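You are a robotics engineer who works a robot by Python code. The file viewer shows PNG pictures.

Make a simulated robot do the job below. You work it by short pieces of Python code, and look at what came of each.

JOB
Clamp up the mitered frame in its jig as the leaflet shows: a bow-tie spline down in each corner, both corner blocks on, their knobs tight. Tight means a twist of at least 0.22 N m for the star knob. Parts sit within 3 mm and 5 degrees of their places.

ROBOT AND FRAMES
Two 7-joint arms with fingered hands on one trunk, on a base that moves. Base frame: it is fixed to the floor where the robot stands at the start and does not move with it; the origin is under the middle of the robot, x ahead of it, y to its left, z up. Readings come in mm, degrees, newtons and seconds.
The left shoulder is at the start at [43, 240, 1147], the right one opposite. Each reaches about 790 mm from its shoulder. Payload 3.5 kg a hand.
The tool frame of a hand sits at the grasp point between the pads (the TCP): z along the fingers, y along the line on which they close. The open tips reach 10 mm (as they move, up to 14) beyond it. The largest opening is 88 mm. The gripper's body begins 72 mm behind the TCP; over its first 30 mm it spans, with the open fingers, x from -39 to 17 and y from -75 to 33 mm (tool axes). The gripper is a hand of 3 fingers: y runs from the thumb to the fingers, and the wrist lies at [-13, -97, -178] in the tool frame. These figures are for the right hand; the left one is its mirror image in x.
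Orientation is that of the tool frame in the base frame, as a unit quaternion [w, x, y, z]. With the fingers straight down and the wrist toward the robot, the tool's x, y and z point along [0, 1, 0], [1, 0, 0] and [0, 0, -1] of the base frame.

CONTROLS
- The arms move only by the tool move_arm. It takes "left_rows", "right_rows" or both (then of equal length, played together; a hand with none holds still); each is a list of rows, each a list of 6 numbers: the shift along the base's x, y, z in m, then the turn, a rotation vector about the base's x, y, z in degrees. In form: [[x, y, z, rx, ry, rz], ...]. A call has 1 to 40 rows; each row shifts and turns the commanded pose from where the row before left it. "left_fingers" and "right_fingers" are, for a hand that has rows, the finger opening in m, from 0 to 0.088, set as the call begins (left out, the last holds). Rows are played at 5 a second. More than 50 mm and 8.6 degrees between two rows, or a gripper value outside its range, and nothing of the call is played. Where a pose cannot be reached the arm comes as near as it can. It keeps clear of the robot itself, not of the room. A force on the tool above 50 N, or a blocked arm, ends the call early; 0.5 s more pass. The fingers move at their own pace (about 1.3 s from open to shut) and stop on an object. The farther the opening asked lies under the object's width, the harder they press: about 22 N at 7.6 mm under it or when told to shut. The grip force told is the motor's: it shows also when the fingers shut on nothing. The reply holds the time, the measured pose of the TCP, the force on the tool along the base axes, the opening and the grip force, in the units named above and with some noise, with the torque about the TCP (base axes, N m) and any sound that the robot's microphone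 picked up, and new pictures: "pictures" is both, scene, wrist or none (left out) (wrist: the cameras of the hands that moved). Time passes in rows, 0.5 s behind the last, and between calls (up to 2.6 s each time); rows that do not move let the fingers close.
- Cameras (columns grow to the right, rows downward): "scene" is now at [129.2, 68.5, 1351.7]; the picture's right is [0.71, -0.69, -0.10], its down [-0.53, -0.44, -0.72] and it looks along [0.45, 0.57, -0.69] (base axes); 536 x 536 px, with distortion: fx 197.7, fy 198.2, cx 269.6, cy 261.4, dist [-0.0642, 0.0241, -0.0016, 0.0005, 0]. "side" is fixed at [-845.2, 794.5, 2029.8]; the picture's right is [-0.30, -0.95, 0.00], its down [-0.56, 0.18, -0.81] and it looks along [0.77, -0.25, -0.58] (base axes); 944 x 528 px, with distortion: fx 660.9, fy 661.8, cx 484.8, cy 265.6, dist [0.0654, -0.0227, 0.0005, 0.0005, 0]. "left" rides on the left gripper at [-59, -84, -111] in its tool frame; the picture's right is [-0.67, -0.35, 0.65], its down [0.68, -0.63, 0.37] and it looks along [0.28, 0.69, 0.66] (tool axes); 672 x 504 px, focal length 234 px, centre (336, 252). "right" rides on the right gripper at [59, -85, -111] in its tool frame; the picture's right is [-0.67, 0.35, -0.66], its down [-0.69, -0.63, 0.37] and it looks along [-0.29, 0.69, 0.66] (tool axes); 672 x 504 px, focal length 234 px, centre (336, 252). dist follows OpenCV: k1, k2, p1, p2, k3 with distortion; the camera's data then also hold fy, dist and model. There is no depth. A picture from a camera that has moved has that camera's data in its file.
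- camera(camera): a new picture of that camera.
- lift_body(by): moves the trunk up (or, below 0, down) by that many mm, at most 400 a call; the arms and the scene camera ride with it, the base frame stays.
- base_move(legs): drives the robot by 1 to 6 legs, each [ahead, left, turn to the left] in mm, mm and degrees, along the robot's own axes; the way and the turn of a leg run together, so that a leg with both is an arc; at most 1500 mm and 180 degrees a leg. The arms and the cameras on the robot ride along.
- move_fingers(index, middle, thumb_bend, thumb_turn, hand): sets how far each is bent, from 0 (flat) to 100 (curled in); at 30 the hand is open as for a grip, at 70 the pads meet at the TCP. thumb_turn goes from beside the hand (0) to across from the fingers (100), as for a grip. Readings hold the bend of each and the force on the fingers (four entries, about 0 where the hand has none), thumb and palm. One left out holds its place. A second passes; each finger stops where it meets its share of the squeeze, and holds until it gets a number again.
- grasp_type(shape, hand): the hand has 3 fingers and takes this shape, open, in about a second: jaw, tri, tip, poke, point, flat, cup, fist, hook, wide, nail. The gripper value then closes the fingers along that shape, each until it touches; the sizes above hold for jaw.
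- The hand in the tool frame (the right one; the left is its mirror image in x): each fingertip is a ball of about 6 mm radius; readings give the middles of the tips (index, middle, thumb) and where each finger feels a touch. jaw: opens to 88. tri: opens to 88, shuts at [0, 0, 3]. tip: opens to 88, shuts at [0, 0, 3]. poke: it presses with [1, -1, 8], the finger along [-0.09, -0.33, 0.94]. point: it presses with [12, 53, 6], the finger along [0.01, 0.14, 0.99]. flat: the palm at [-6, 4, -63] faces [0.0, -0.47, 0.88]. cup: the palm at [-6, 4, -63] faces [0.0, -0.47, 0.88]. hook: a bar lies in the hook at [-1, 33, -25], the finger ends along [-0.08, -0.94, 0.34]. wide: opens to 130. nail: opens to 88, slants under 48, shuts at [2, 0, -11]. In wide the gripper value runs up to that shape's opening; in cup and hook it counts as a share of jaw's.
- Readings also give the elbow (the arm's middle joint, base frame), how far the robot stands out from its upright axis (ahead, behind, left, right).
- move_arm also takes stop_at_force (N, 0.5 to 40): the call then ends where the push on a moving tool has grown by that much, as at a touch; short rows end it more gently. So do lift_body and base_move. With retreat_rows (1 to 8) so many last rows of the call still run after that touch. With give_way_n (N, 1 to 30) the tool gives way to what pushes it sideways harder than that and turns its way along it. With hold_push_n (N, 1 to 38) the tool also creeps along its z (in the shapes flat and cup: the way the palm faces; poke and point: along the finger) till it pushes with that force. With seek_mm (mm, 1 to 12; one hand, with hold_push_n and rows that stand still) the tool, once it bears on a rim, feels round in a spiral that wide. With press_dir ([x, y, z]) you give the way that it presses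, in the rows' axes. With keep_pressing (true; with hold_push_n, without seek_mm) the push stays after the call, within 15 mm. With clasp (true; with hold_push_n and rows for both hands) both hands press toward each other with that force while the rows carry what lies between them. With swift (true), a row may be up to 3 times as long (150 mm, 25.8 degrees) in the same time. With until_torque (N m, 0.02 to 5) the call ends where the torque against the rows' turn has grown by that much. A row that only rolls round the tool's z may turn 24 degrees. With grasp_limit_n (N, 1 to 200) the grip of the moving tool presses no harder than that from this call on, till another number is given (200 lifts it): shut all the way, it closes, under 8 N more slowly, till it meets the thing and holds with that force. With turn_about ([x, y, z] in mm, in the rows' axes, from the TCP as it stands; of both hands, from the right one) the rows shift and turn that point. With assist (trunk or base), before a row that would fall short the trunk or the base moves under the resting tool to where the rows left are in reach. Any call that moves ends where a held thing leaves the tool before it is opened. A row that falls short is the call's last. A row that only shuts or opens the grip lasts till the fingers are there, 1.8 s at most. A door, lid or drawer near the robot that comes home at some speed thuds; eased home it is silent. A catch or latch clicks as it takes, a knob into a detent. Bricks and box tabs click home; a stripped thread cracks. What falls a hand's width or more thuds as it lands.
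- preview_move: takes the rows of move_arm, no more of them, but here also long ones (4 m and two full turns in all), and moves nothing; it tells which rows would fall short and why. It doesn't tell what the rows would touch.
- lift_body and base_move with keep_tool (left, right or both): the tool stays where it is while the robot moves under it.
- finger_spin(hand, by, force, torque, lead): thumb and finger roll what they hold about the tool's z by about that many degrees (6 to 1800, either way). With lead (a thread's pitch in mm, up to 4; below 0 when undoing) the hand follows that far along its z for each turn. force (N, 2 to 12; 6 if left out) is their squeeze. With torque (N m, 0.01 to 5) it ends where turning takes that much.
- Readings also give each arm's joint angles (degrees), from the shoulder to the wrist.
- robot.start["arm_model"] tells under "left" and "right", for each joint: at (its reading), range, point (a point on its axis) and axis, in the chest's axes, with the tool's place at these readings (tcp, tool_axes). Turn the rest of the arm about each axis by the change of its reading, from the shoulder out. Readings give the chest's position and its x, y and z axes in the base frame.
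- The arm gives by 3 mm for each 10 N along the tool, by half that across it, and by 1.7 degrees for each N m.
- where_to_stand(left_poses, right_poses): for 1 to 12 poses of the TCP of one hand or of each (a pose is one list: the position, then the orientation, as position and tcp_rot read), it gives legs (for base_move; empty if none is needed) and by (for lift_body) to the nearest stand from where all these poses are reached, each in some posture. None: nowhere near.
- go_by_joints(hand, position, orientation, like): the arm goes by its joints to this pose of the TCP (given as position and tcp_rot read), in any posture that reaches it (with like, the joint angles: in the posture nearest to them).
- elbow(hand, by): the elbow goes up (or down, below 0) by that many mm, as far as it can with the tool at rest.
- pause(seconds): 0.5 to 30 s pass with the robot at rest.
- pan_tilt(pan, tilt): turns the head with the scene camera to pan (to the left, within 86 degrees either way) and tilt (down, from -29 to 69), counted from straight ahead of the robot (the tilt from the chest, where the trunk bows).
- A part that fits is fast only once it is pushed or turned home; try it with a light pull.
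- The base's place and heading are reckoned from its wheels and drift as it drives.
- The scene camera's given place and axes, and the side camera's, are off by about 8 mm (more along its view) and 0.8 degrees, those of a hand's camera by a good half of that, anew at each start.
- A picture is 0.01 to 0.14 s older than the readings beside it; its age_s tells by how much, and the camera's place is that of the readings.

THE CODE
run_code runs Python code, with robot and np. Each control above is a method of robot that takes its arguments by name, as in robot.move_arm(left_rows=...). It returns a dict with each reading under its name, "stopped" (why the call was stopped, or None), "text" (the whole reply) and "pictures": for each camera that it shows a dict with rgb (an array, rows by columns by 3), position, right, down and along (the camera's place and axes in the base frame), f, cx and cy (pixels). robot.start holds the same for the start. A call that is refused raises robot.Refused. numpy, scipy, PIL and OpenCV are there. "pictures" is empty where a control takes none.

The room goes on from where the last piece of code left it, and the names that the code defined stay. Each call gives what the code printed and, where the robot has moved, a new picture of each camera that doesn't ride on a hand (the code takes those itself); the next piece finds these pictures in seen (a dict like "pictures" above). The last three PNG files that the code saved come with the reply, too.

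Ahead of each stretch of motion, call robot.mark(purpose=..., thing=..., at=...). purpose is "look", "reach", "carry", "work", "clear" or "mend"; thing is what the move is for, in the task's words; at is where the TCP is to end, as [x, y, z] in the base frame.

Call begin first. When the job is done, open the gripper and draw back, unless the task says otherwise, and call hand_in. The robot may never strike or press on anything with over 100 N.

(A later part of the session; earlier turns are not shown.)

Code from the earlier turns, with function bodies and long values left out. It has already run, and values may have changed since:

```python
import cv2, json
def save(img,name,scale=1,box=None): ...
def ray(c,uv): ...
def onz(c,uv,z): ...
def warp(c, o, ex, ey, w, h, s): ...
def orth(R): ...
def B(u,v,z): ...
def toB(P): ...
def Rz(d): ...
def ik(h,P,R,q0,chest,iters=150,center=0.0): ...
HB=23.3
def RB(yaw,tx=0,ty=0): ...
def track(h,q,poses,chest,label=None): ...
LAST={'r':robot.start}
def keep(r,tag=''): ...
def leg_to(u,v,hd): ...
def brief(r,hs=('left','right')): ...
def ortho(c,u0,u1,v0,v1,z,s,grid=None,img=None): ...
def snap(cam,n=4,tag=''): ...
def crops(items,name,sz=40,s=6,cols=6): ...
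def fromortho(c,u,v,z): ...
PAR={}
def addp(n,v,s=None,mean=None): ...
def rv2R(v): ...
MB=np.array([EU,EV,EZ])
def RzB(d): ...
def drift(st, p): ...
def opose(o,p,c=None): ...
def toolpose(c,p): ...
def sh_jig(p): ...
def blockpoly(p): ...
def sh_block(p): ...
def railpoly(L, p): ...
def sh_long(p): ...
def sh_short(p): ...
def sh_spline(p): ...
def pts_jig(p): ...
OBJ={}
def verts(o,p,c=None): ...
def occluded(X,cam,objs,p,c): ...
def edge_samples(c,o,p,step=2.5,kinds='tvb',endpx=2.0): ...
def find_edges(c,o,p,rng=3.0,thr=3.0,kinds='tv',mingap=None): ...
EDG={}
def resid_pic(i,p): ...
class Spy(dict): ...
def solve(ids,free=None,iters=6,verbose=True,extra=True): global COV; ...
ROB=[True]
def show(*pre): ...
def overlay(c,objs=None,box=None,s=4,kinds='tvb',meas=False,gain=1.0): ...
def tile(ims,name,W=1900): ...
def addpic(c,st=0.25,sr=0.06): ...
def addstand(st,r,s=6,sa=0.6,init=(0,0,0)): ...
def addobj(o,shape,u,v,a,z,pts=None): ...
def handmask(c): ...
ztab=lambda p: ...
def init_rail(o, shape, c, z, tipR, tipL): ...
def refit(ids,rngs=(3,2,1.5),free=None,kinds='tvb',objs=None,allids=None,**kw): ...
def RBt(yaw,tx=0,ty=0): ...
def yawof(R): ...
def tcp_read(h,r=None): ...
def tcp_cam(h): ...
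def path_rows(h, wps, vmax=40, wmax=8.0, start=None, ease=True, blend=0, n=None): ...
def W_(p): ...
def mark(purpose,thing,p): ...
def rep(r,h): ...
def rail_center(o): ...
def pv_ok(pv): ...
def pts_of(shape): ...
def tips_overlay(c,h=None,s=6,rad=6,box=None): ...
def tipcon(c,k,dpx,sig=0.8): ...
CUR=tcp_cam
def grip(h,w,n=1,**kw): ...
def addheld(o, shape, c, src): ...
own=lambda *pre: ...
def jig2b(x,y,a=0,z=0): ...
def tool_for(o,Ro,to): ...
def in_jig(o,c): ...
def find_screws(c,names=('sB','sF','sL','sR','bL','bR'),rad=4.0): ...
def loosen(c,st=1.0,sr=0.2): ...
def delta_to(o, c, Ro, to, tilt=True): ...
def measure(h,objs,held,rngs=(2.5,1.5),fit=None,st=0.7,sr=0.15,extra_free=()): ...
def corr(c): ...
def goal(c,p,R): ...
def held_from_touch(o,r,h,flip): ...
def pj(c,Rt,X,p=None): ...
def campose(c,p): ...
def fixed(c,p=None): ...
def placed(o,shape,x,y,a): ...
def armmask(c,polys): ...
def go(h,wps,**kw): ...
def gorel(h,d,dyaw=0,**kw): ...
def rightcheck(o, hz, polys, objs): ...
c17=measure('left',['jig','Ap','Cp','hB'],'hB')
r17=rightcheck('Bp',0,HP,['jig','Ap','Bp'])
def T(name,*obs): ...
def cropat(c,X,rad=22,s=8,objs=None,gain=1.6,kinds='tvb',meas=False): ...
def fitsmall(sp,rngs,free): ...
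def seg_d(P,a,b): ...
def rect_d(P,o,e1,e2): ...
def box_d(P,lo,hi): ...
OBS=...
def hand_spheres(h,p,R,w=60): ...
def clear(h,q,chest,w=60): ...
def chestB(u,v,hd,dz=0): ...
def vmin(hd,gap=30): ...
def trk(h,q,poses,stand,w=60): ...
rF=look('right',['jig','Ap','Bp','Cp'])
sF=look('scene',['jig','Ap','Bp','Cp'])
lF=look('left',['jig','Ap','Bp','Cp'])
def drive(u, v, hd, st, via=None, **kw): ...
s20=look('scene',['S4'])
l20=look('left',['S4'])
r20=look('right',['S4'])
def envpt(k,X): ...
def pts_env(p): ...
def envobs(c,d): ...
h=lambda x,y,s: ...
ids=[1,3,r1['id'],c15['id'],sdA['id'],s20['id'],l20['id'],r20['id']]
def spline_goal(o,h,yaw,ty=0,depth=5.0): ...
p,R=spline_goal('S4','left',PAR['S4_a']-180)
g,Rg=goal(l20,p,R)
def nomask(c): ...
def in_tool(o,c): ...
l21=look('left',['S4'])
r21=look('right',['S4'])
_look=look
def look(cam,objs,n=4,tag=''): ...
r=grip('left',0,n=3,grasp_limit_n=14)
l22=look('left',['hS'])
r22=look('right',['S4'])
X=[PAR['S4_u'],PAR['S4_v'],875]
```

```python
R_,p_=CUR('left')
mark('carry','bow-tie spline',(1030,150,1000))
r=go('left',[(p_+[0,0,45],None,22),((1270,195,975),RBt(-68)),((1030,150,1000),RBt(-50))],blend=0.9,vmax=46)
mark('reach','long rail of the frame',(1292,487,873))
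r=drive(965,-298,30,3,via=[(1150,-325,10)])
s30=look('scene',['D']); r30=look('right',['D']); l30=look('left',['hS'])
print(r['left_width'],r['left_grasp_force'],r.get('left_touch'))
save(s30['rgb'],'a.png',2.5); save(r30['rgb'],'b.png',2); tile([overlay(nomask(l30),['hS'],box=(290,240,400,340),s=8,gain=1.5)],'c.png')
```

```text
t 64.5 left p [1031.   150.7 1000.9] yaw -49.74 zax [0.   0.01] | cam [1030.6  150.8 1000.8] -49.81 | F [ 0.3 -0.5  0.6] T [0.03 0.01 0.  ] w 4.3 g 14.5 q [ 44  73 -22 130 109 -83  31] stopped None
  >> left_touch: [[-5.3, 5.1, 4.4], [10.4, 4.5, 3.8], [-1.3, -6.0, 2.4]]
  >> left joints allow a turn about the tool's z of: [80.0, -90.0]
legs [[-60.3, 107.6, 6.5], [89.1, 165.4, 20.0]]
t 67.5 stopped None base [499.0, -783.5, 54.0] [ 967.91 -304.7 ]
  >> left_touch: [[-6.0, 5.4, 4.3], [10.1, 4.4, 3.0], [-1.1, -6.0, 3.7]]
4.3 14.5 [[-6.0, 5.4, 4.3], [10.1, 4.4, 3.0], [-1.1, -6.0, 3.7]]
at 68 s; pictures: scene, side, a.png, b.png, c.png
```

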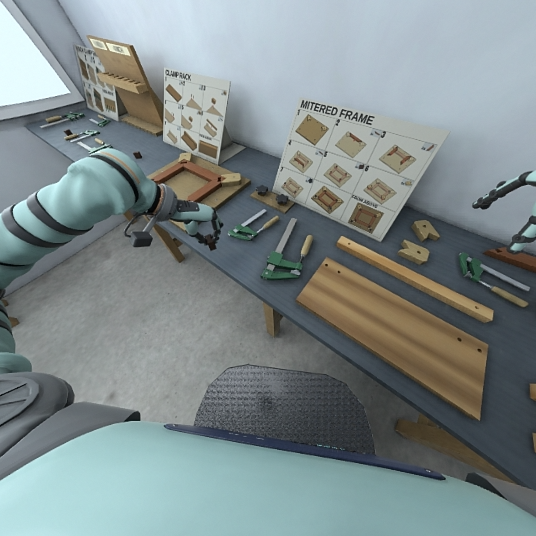

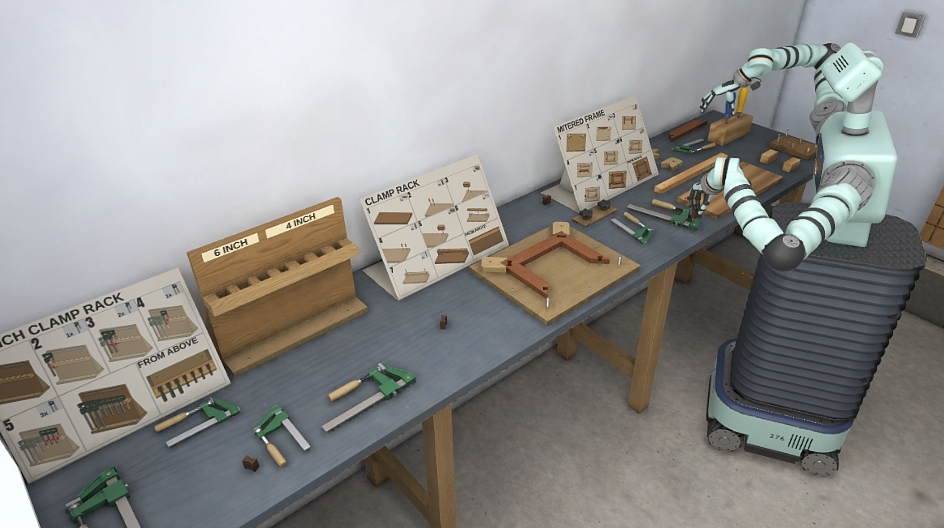

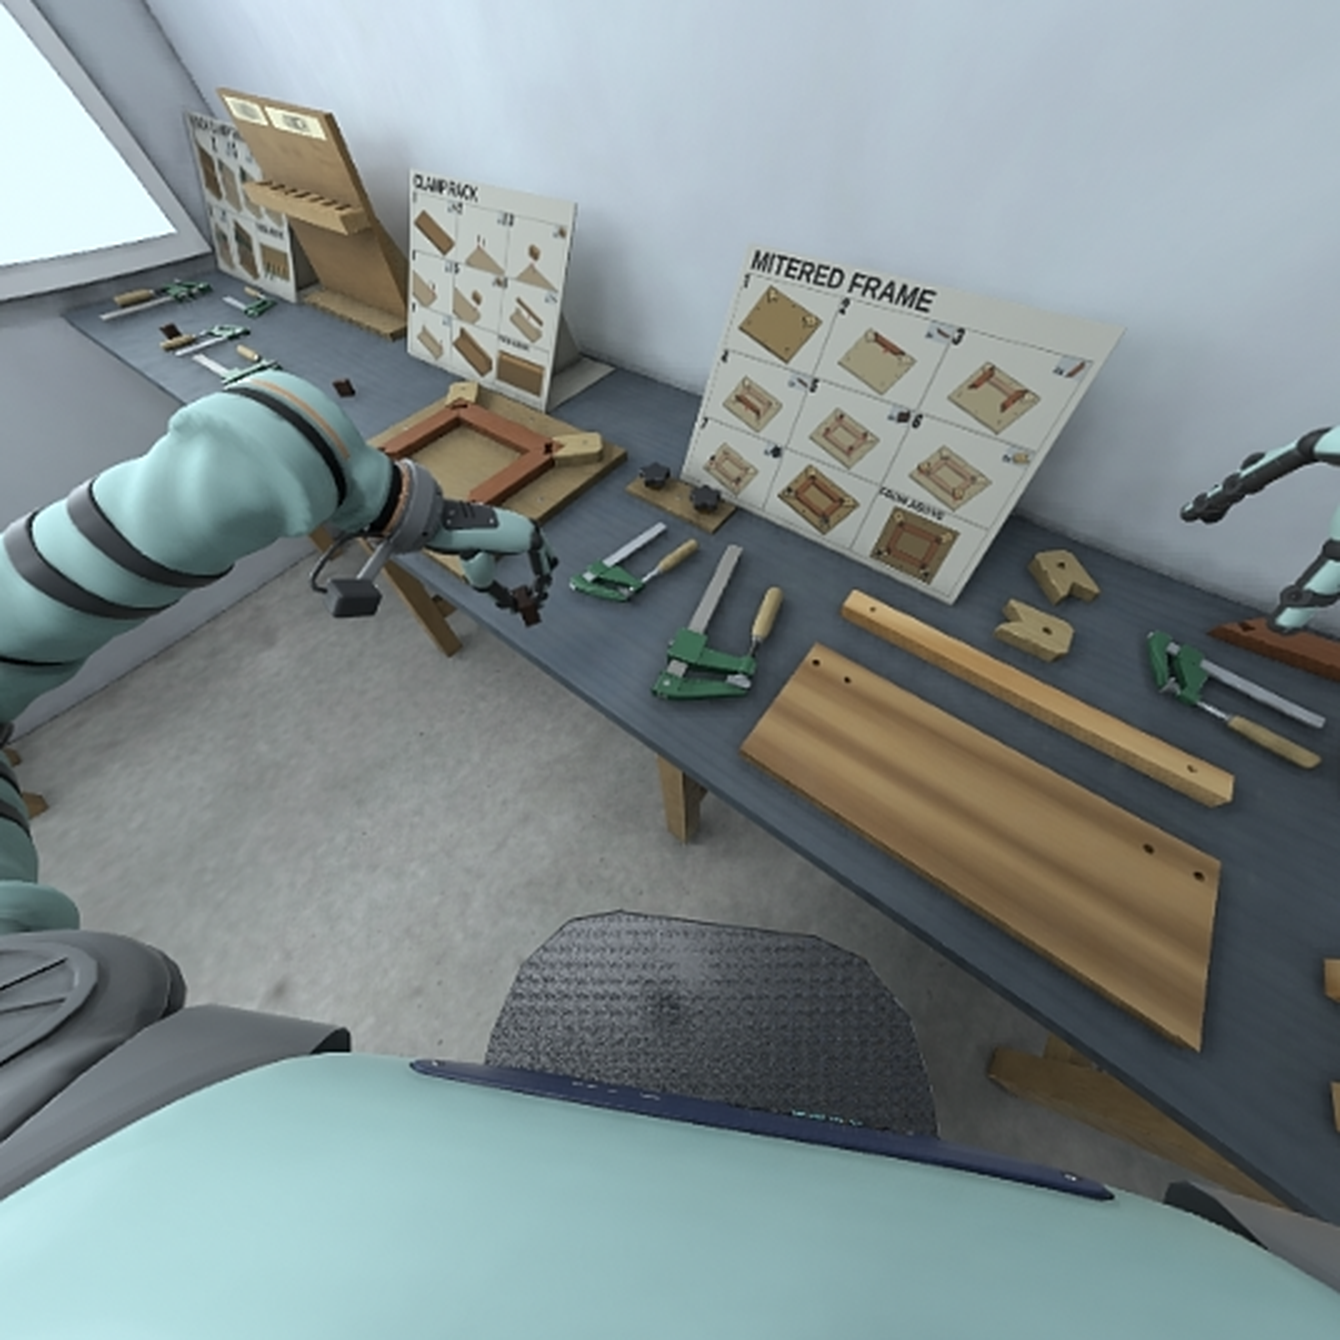

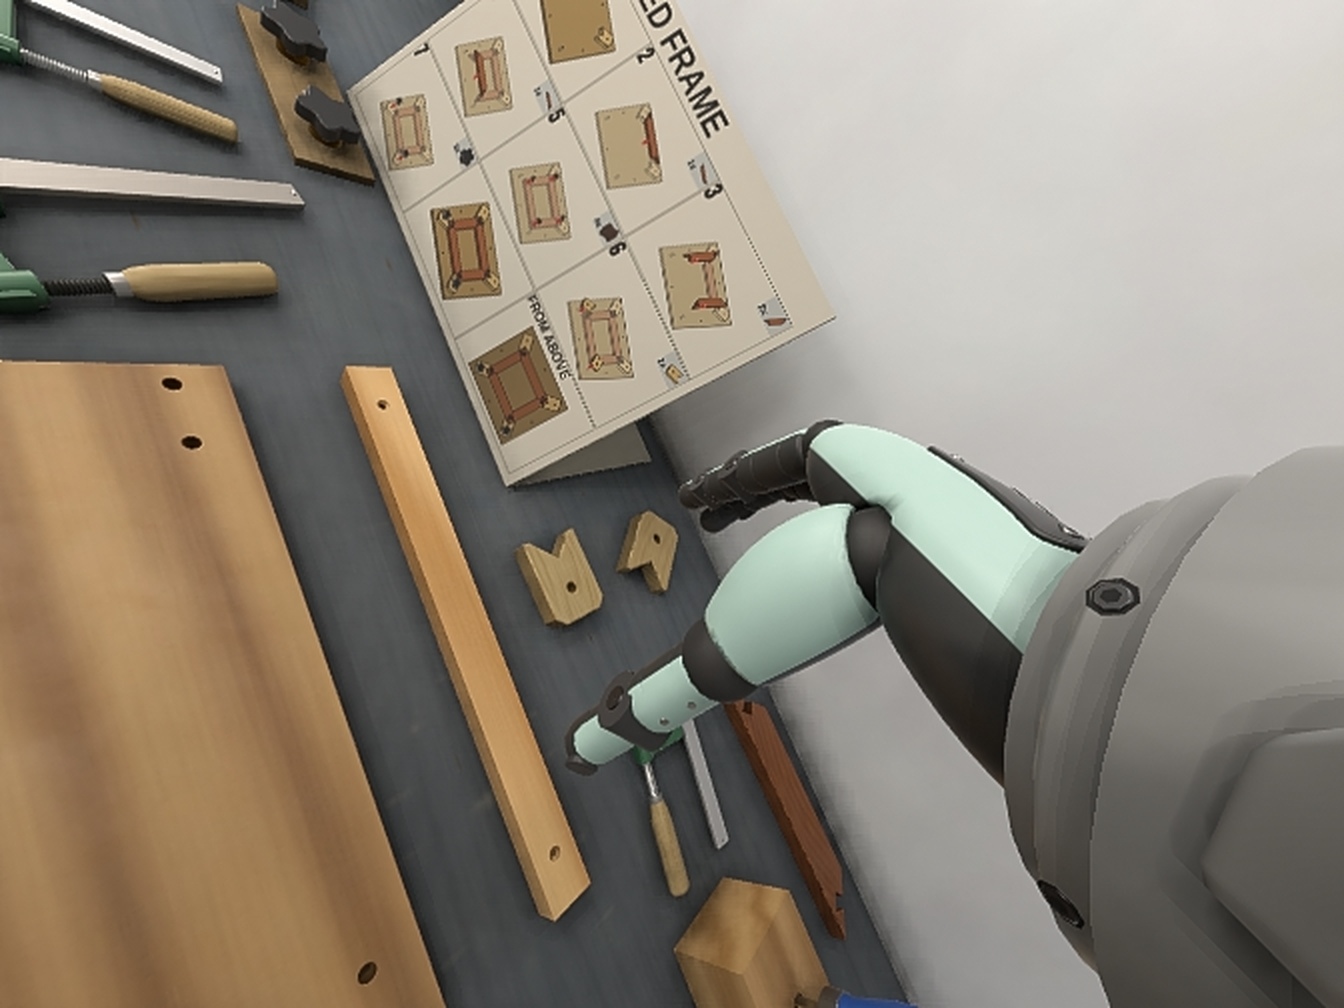

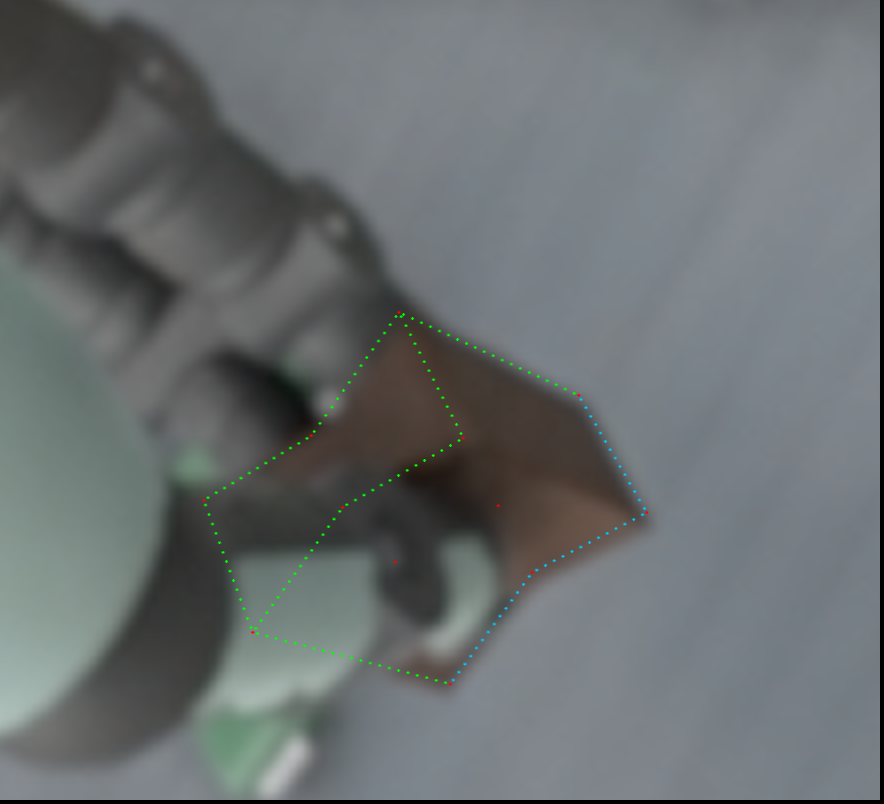

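```python
addp('st3_z',0,1.5)
for c in(s30,r30): loosen(c,0.7,0.1)
envobs(s30,dict(LTL=h(751,247,2.5),LTR=h(1126,327,2.5),LBR=h(952,603,2.5)))
envobs(r30,dict(LTR=h(836,317,2),LBR=h(508,487,2)))
s30['objs']=['jig','Ap','Bp','Cp','D']; r30['objs']=['D']
armmask(s30,[[(0,200),(70,160),(110,145),(150,180),(178,188),(222,208),(224,255),(130,250),(0,270)],[(470,160),(536,160),(536,256),(505,256)]])
r30['mask']=None; armmask(r30,[[(672,200),(400,200),(335,240),(350,270),(350,320),(280,360),(285,392),(385,352),(440,320),(500,400),(520,504),(672,504)]])
ids3=ids+[s30['id'],r30['id']]
ROB[0]=False; solve(ids3,free=own('e_','st3_'),extra=False); ROB[0]=True
for rg in(3,2,1.5):
    for c in(s30,r30):
        EDG.setdefault(c['id'],{})
        for o in c['objs']: EDG[c['id']][o]=find_edges(c,o,PAR,rng=rg,kinds='tvb',thr=1.5)
    solve(ids3,free=own('e_','st2_','st3_','S4_','D_','p45_','p46_','p47_','p%d_'%s30['id'],'p%d_'%r30['id']),extra=False,verbose=False)
show('st2','st3','D_','e_')
f30=fixed(r30); zt=ztab(PAR)
E=lambda k:np.array([PAR['e_%s_%s'%(k,a)] for a in 'xyz'])
ex=E('LTR')-E('LTL'); ex/=np.linalg.norm(ex); ey=E('LBR')-E('LTR'); ey-=ex*(ex@ey); ey/=np.linalg.norm(ey)
save(warp(f30,B(*E('LTL')),MB.T@ex,MB.T@ey,425,305,4),'a.png')
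tile([ortho(f30,930,1100,290,490,zt+19.3,4,10),overlay(r30,['D'],s=5),overlay(s30,['jig','Ap','Bp','Cp'],s=6)],'b.png')
```

```text
rms {1: (118, 0.14), 3: (325, 0.08), 10: (300, 0.11), 34: (121, 0.2), 40: (4, 0.44), 45: (230, 0.22), 46: (169, 0.22), 47: (135, 0.1), 54: (6, 0.68), 55: (4, 0.53)}
st2_u -8.34(2.34)  st2_v 6.10(1.40)  st2_a -0.38(0.12)  st2_z 0.70(0.78)
st3_u -4.33(2.03)  st3_v 8.68(1.45)  st3_a -0.48(0.13)  st3_z 1.02(0.93)
D_u 1298.74(1.66)  D_v 467.50(1.49)  D_a 181.76(0.18)
e_Blue_x 1343.30(1.74)  e_Blue_y 350.01(1.83)  e_Blue_z 1053.78(1.10)  e_Yel_x 1429.00(1.80)  e_Yel_y 348.70(1.98)  e_Yel_z 1054.33(1.23)  e_LTL_x 489.40(1.11)  e_LTL_y 477.62(1.75)  e_LTL_z 1121.98(0.84)  e_LTR_x 909.32(1.38)  e_LTR_y 473.90(2.47)  e_LTR_z 1123.74(1.19)  e_LBR_x 907.83(1.50)  e_LBR_y 328.31(1.55)  e_LBR_z 864.11(1.66)  e_TFR_x 1575.02(2.29)  e_TFR_y -35.26(1.76)  e_TFR_z 859.67(0.88)  e_TBR_x 1577.19(2.35)  e_TBR_y 540.22(2.69)  e_TBR_z 860.39(0.95)
at 68 s; pictures: a.png, b.png
```

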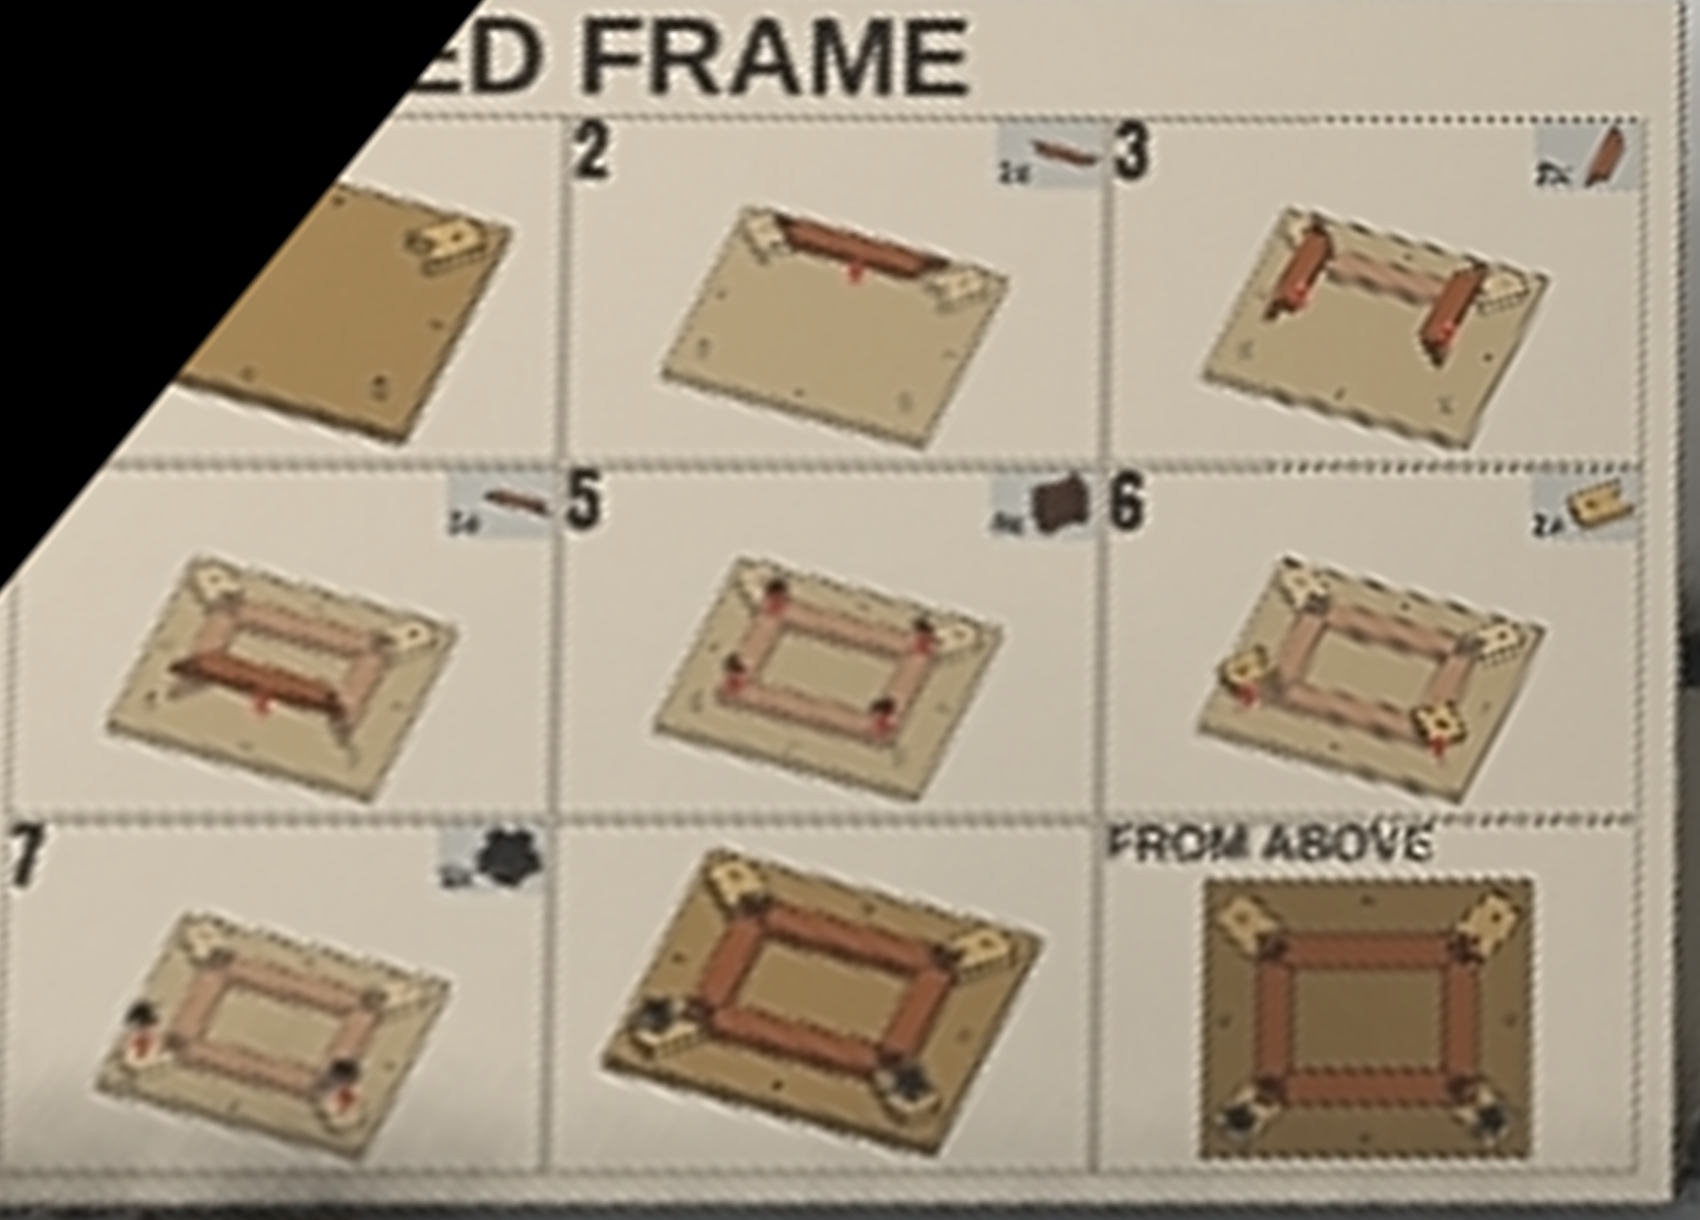

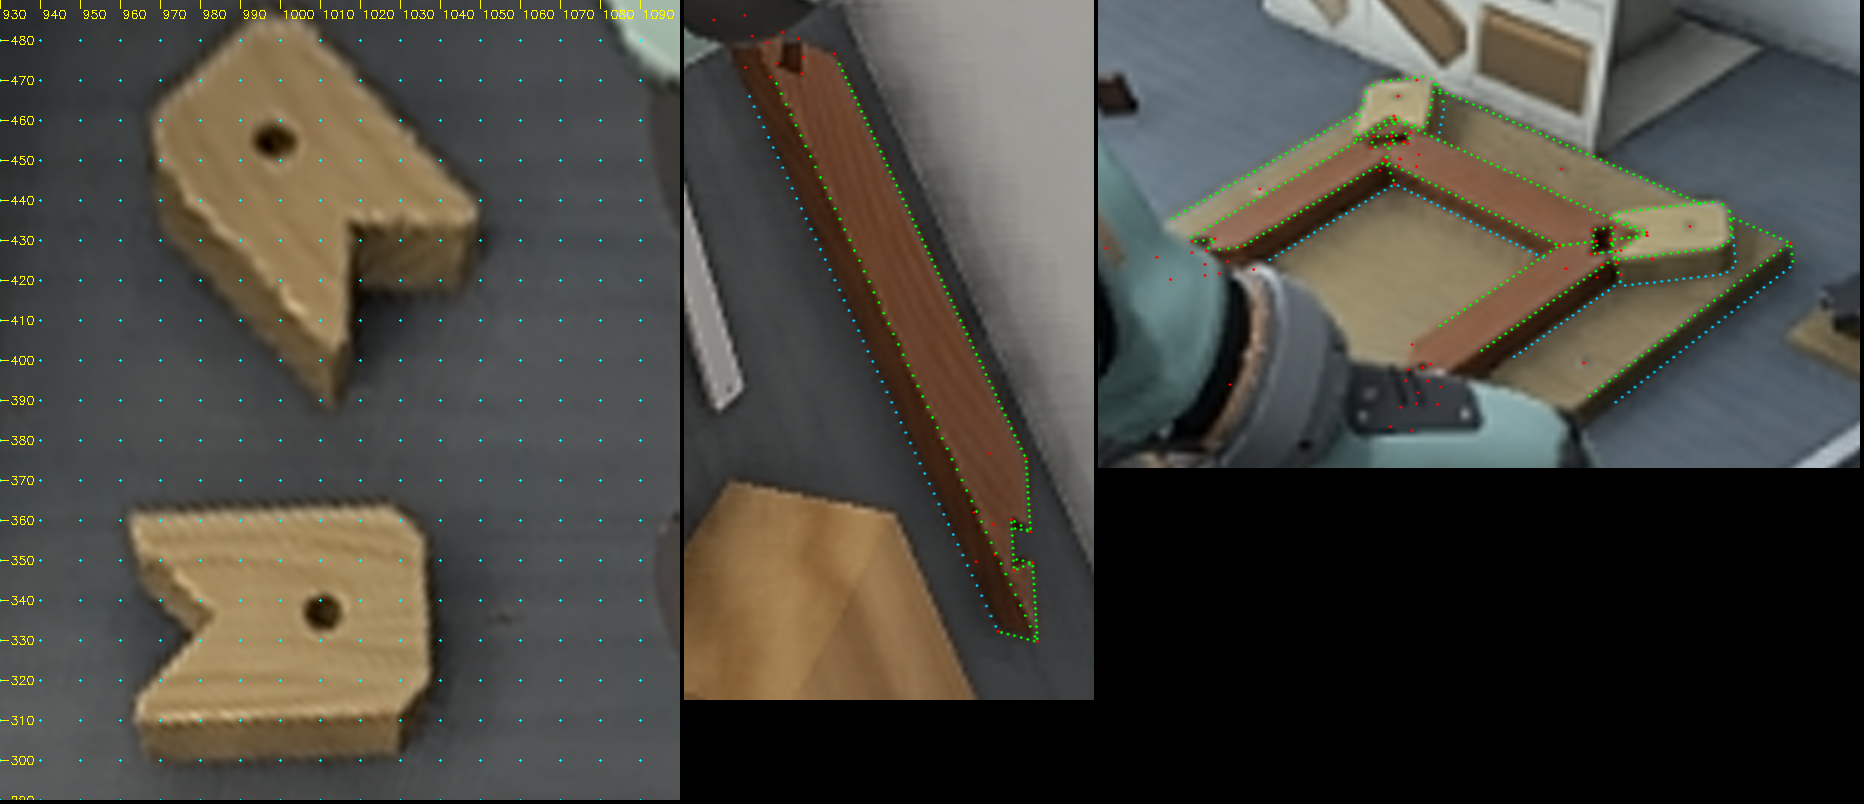

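```python
fr20=fixed(r20); print('floor/wall',toB(onz(fr20,[h(512,663,2),h(572,719,2)],0)))
d=MB@ray(fr20,np.array([h(665,748,2),h(948,736,2)])).T; p=toB(fr20['position']); print('corner line at U=2176',(p[:,None]+d*(2176-p[0])/d[0]).T)
fs=fixed(s20); print('scene floor/wall',toB(onz(fs,[h(1070,740,2.5),h(1085,730,2.5)],0)))
def on_tool_plane(cam,uv,ch,x):
    R,t=toolpose(ch,PAR); f=fixed(cam); d=R.T@(MB@ray(f,uv)); p=R.T@(toB(f['position'])-t); return p+d*(x-p[0])/d[0]
print('open 62',[on_tool_plane(rF,h(*q,2),lF,x).round(1).tolist() for q,x in [((375,273),9.3),((327,272),-4.8),((340,182),9.3)]])
print('open 40',[on_tool_plane(r17,np.array(q)/5+[80,200],c17,x).round(1).tolist() for q,x in [((1478-784,412),9.3),((1396-784,432),-4.8)]])
st=(LAST['r']['robot x, y, heading']); D_,d_=drift(3,PAR); sb=D_@toB(st[:2]+[0])+d_; ST=(sb[0],sb[1],st[2]-HB+PAR['st3_a']); print(ST)
tile([cropat(rF,toolpose(lF,PAR)[1]+[20,0,20],70,6,gain=1.2),cropat(sF,toolpose(lF,PAR)[1]+[0,0,20],35,12,gain=1.2)],'a.png')
```

```text
floor/wall [[1808.96  558.11    0.  ]
 [2037.16  552.05    0.  ]]
corner line at U=2176 [[2176.    548.74  249.69]
 [2176.    546.21  903.25]]
scene floor/wall [[2222.31  651.61    0.  ]
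 [2274.58  692.24    0.  ]]
open 62 [[9.3, 56.6, -40.8], [-4.8, 43.8, -35.7], [9.3, 33.5, -71.4]]
open 40 [[9.3, 47.8, -46.2], [-4.8, 38.4, -43.5]]
(np.float64(963.5806705745604), np.float64(-296.0267024498027), np.float64(30.219082160416487))
at 68 s; pictures: a.png
```

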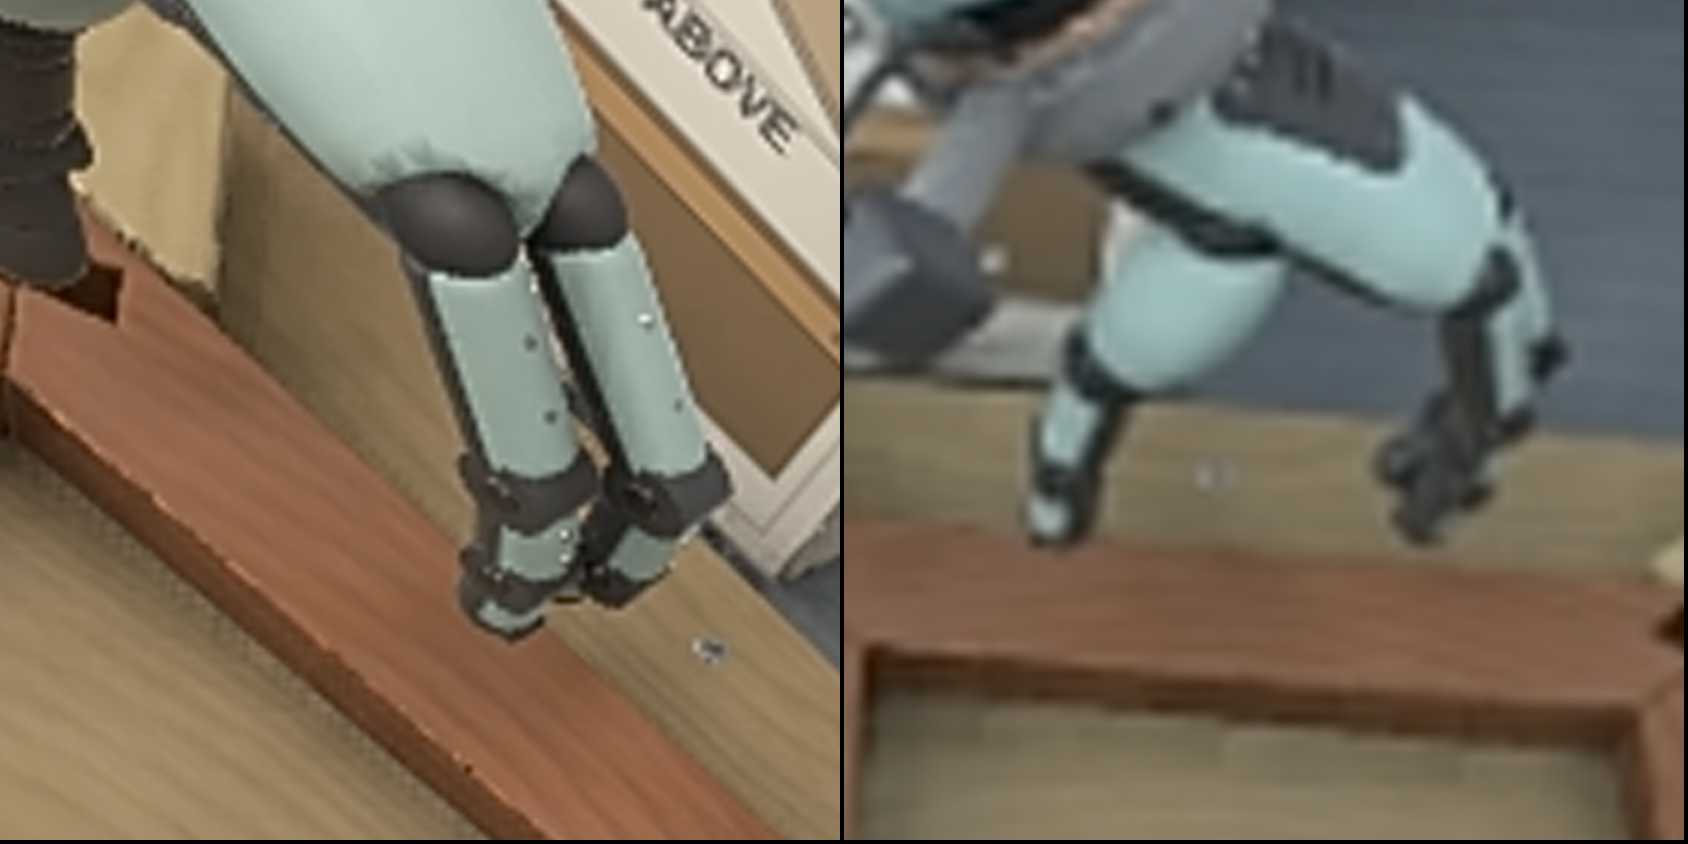

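```python
OBS['wall']=lambda P:548-P[:,1]
OBS['blue']=lambda P:seg_d(P,(1343,350,930),(1343,350,1042))-16
def hand_spheres(h,p,R,w=60):
    s=1 if h=='right' else -1; k=w/2+6
    L=[((5*s,k,3),7),((-9*s,k,3),7),((0,-k,3),8),((5*s,w*.36+24,-40),9),((-10*s,w*.36+24,-40),9),((3*s,22,-70),13),((-13*s,22,-70),13),((0,-k*.5-24,-25),9),((-2*s,-38,-55),14),
       ((-10*s,-8,-88),24),((-12*s,-45,-108),36),((-13*s,-64,-134),38),((62*s,-92,-119),24),((30*s,-85,-135),14)]
    return np.array([p+R@np.array(x,float) for x,_ in L]),np.array([r for _,r in L])
RD=RBt(PAR['D_a']-180,0,-17); cD=rail_center('D'); Ro,_=opose('D',PAR)
tipmid=cD+Ro@np.array([5,3.0,9.0]); pD=tipmid-RD@np.array([-1.5,0,3.2]); print(cD,pD,(pD+np.array([[5,34,3],[-9,34,3],[0,-34,3]])@RD.T))
way=[((1150,400,1020),RBt(12,0,-10)),(pD+[-25,-8,60],RD),(pD+[-3,0,32],RD),(pD,RD)]
q=trk('right',np.array(LAST['r']['right_joint angles']),way,ST,w=56)
q=trk('right',q,[(pD+[0,-5,60],RD),((1120,450,960),RD),((1090,250,975),RBt(10,0,-17)),((1050,200,975),RBt(25,0,-17))],ST,w=40)
print(robot.preview_move(right_rows=path_rows('right',way))['text'])
```

```text
[1298.13  487.5   860.76] [1290.86  484.28  872.39] [[1285.91  518.14  868.06]
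 [1299.29  518.55  872.15]
 [1292.78  450.32  869.52]]
   right [1150.  400. 1020.] yaw 12 err 0/0 mg 14 [  66  100  -60  100 -129   72 -158] el [1343   88 1220] {}
   right [1266.  476.  932.] yaw 2 err 0/0 mg 19 [  83   92 -100   73 -121   50 -153] el [1309  122 1208] {'wall': (19, 4)}
   right [1288.  484.  904.] yaw 2 err 0/0 mg 21 [  88   88 -115   66 -110   38 -151] el [1294  133 1207] {'wall': (11, 4), 'blue': (40, 28)}
   right [1291.  484.  872.] yaw 2 err 0/0 mg 25 [  84   85 -116   64 -110   33 -147] el [1286  140 1191] {'wall': (11, 4), 'blue': (27, 28), 'sdblock': (41, 10)}
   right [1291.  479.  932.] yaw 2 err 0/0 mg 18 [  93   91 -117   69 -111   41 -154] el [1303  123 1222] {'wall': (21, 4)}
   right [1120.  450.  960.] yaw 2 err 0/0 mg 31 [ 105   81 -116   85 -130   64 -136] el [1251  147 1245] {}
   right [1090.  250.  975.] yaw 10 err 0/0 mg 8 [ 116   99 -120  136 -154   90 -124] el [1325   90 1262] {}
   right [1050.  200.  975.] yaw 25 err 17/17 mg 0 [ 118   97 -121  144 -158   87 -124] el [1317   95 1266] {}
every row is in reach
right fingertips at the last pose, as now bent (base frame): [[1388.0, -744.0, 870.0], [1395.0, -756.0, 873.0], [1300.0, -791.0, 872.0]]
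at 68 s; pictures: scene, side
```

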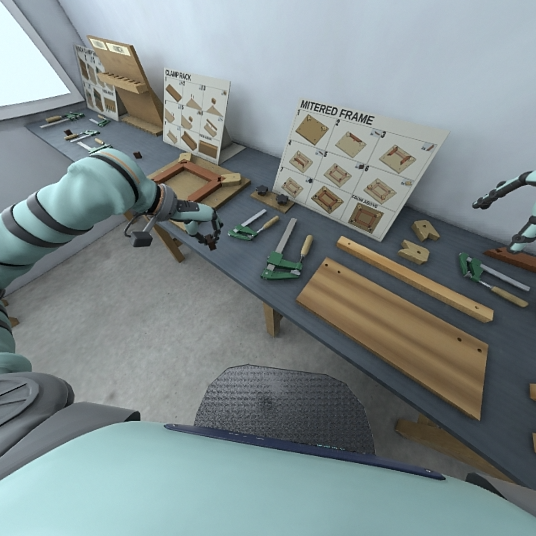

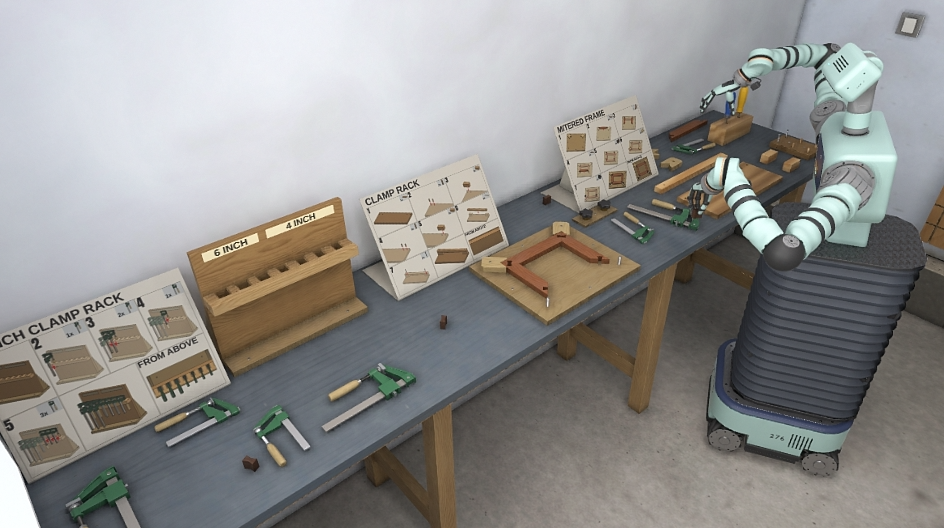

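```python
mark('reach','long rail of the frame',pD)
r=go('right',[way[0],way[1],(pD+[-3,-2,32],RD,25)],fingers=56,blend=1.0,vmax=40)
print(r['right_fingertips'],toB(r['right_elbow']))
print(clear('right',r['right_joint angles'],(np.array(r['chest position']),orth(np.array(r['chest axes']).T)),56))
r31=look('right',['D']); s31=look('scene',['D']); sd31=snap('side',4); loosen(r31,0.7,0.1)
tile([overlay(r31,box=(0,0,672,504),s=2.5)],'a.png'); tile([cv2.resize(sd31['rgb'][40:190,630:830].astype(np.uint8),None,fx=6,fy=6,interpolation=cv2.INTER_CUBIC)],'b.png')
```

```text
t 71.2 right p [1290.6  481.1  908.2] yaw 1.57 zax [0.29 0.01] | cam [1291.5  479.1  908.6] 1.60 | F [ 0.1 -0.6 -0.3] T [ 0.    0.   -0.02] w 57.5 g 0.0 q [  47   88  -52   69 -133   58 -164] stopped None
  >> left_touch: [[-7.2, 4.7, 3.7], [11.0, 5.9, 4.1], [-1.4, -5.5, 2.7]]
  >> right joints allow a turn about the tool's z of: [90.0, 0.0]
[[4.2, 33.2, 4.8], [-8.9, 34.5, 3.0], [0.4, -33.7, 2.8]] [1333.07  102.03 1150.2 ]
{'wall': (20, 4), 'blue': (33, 28)}
at 71 s; pictures: scene, side, a.png, b.png
```

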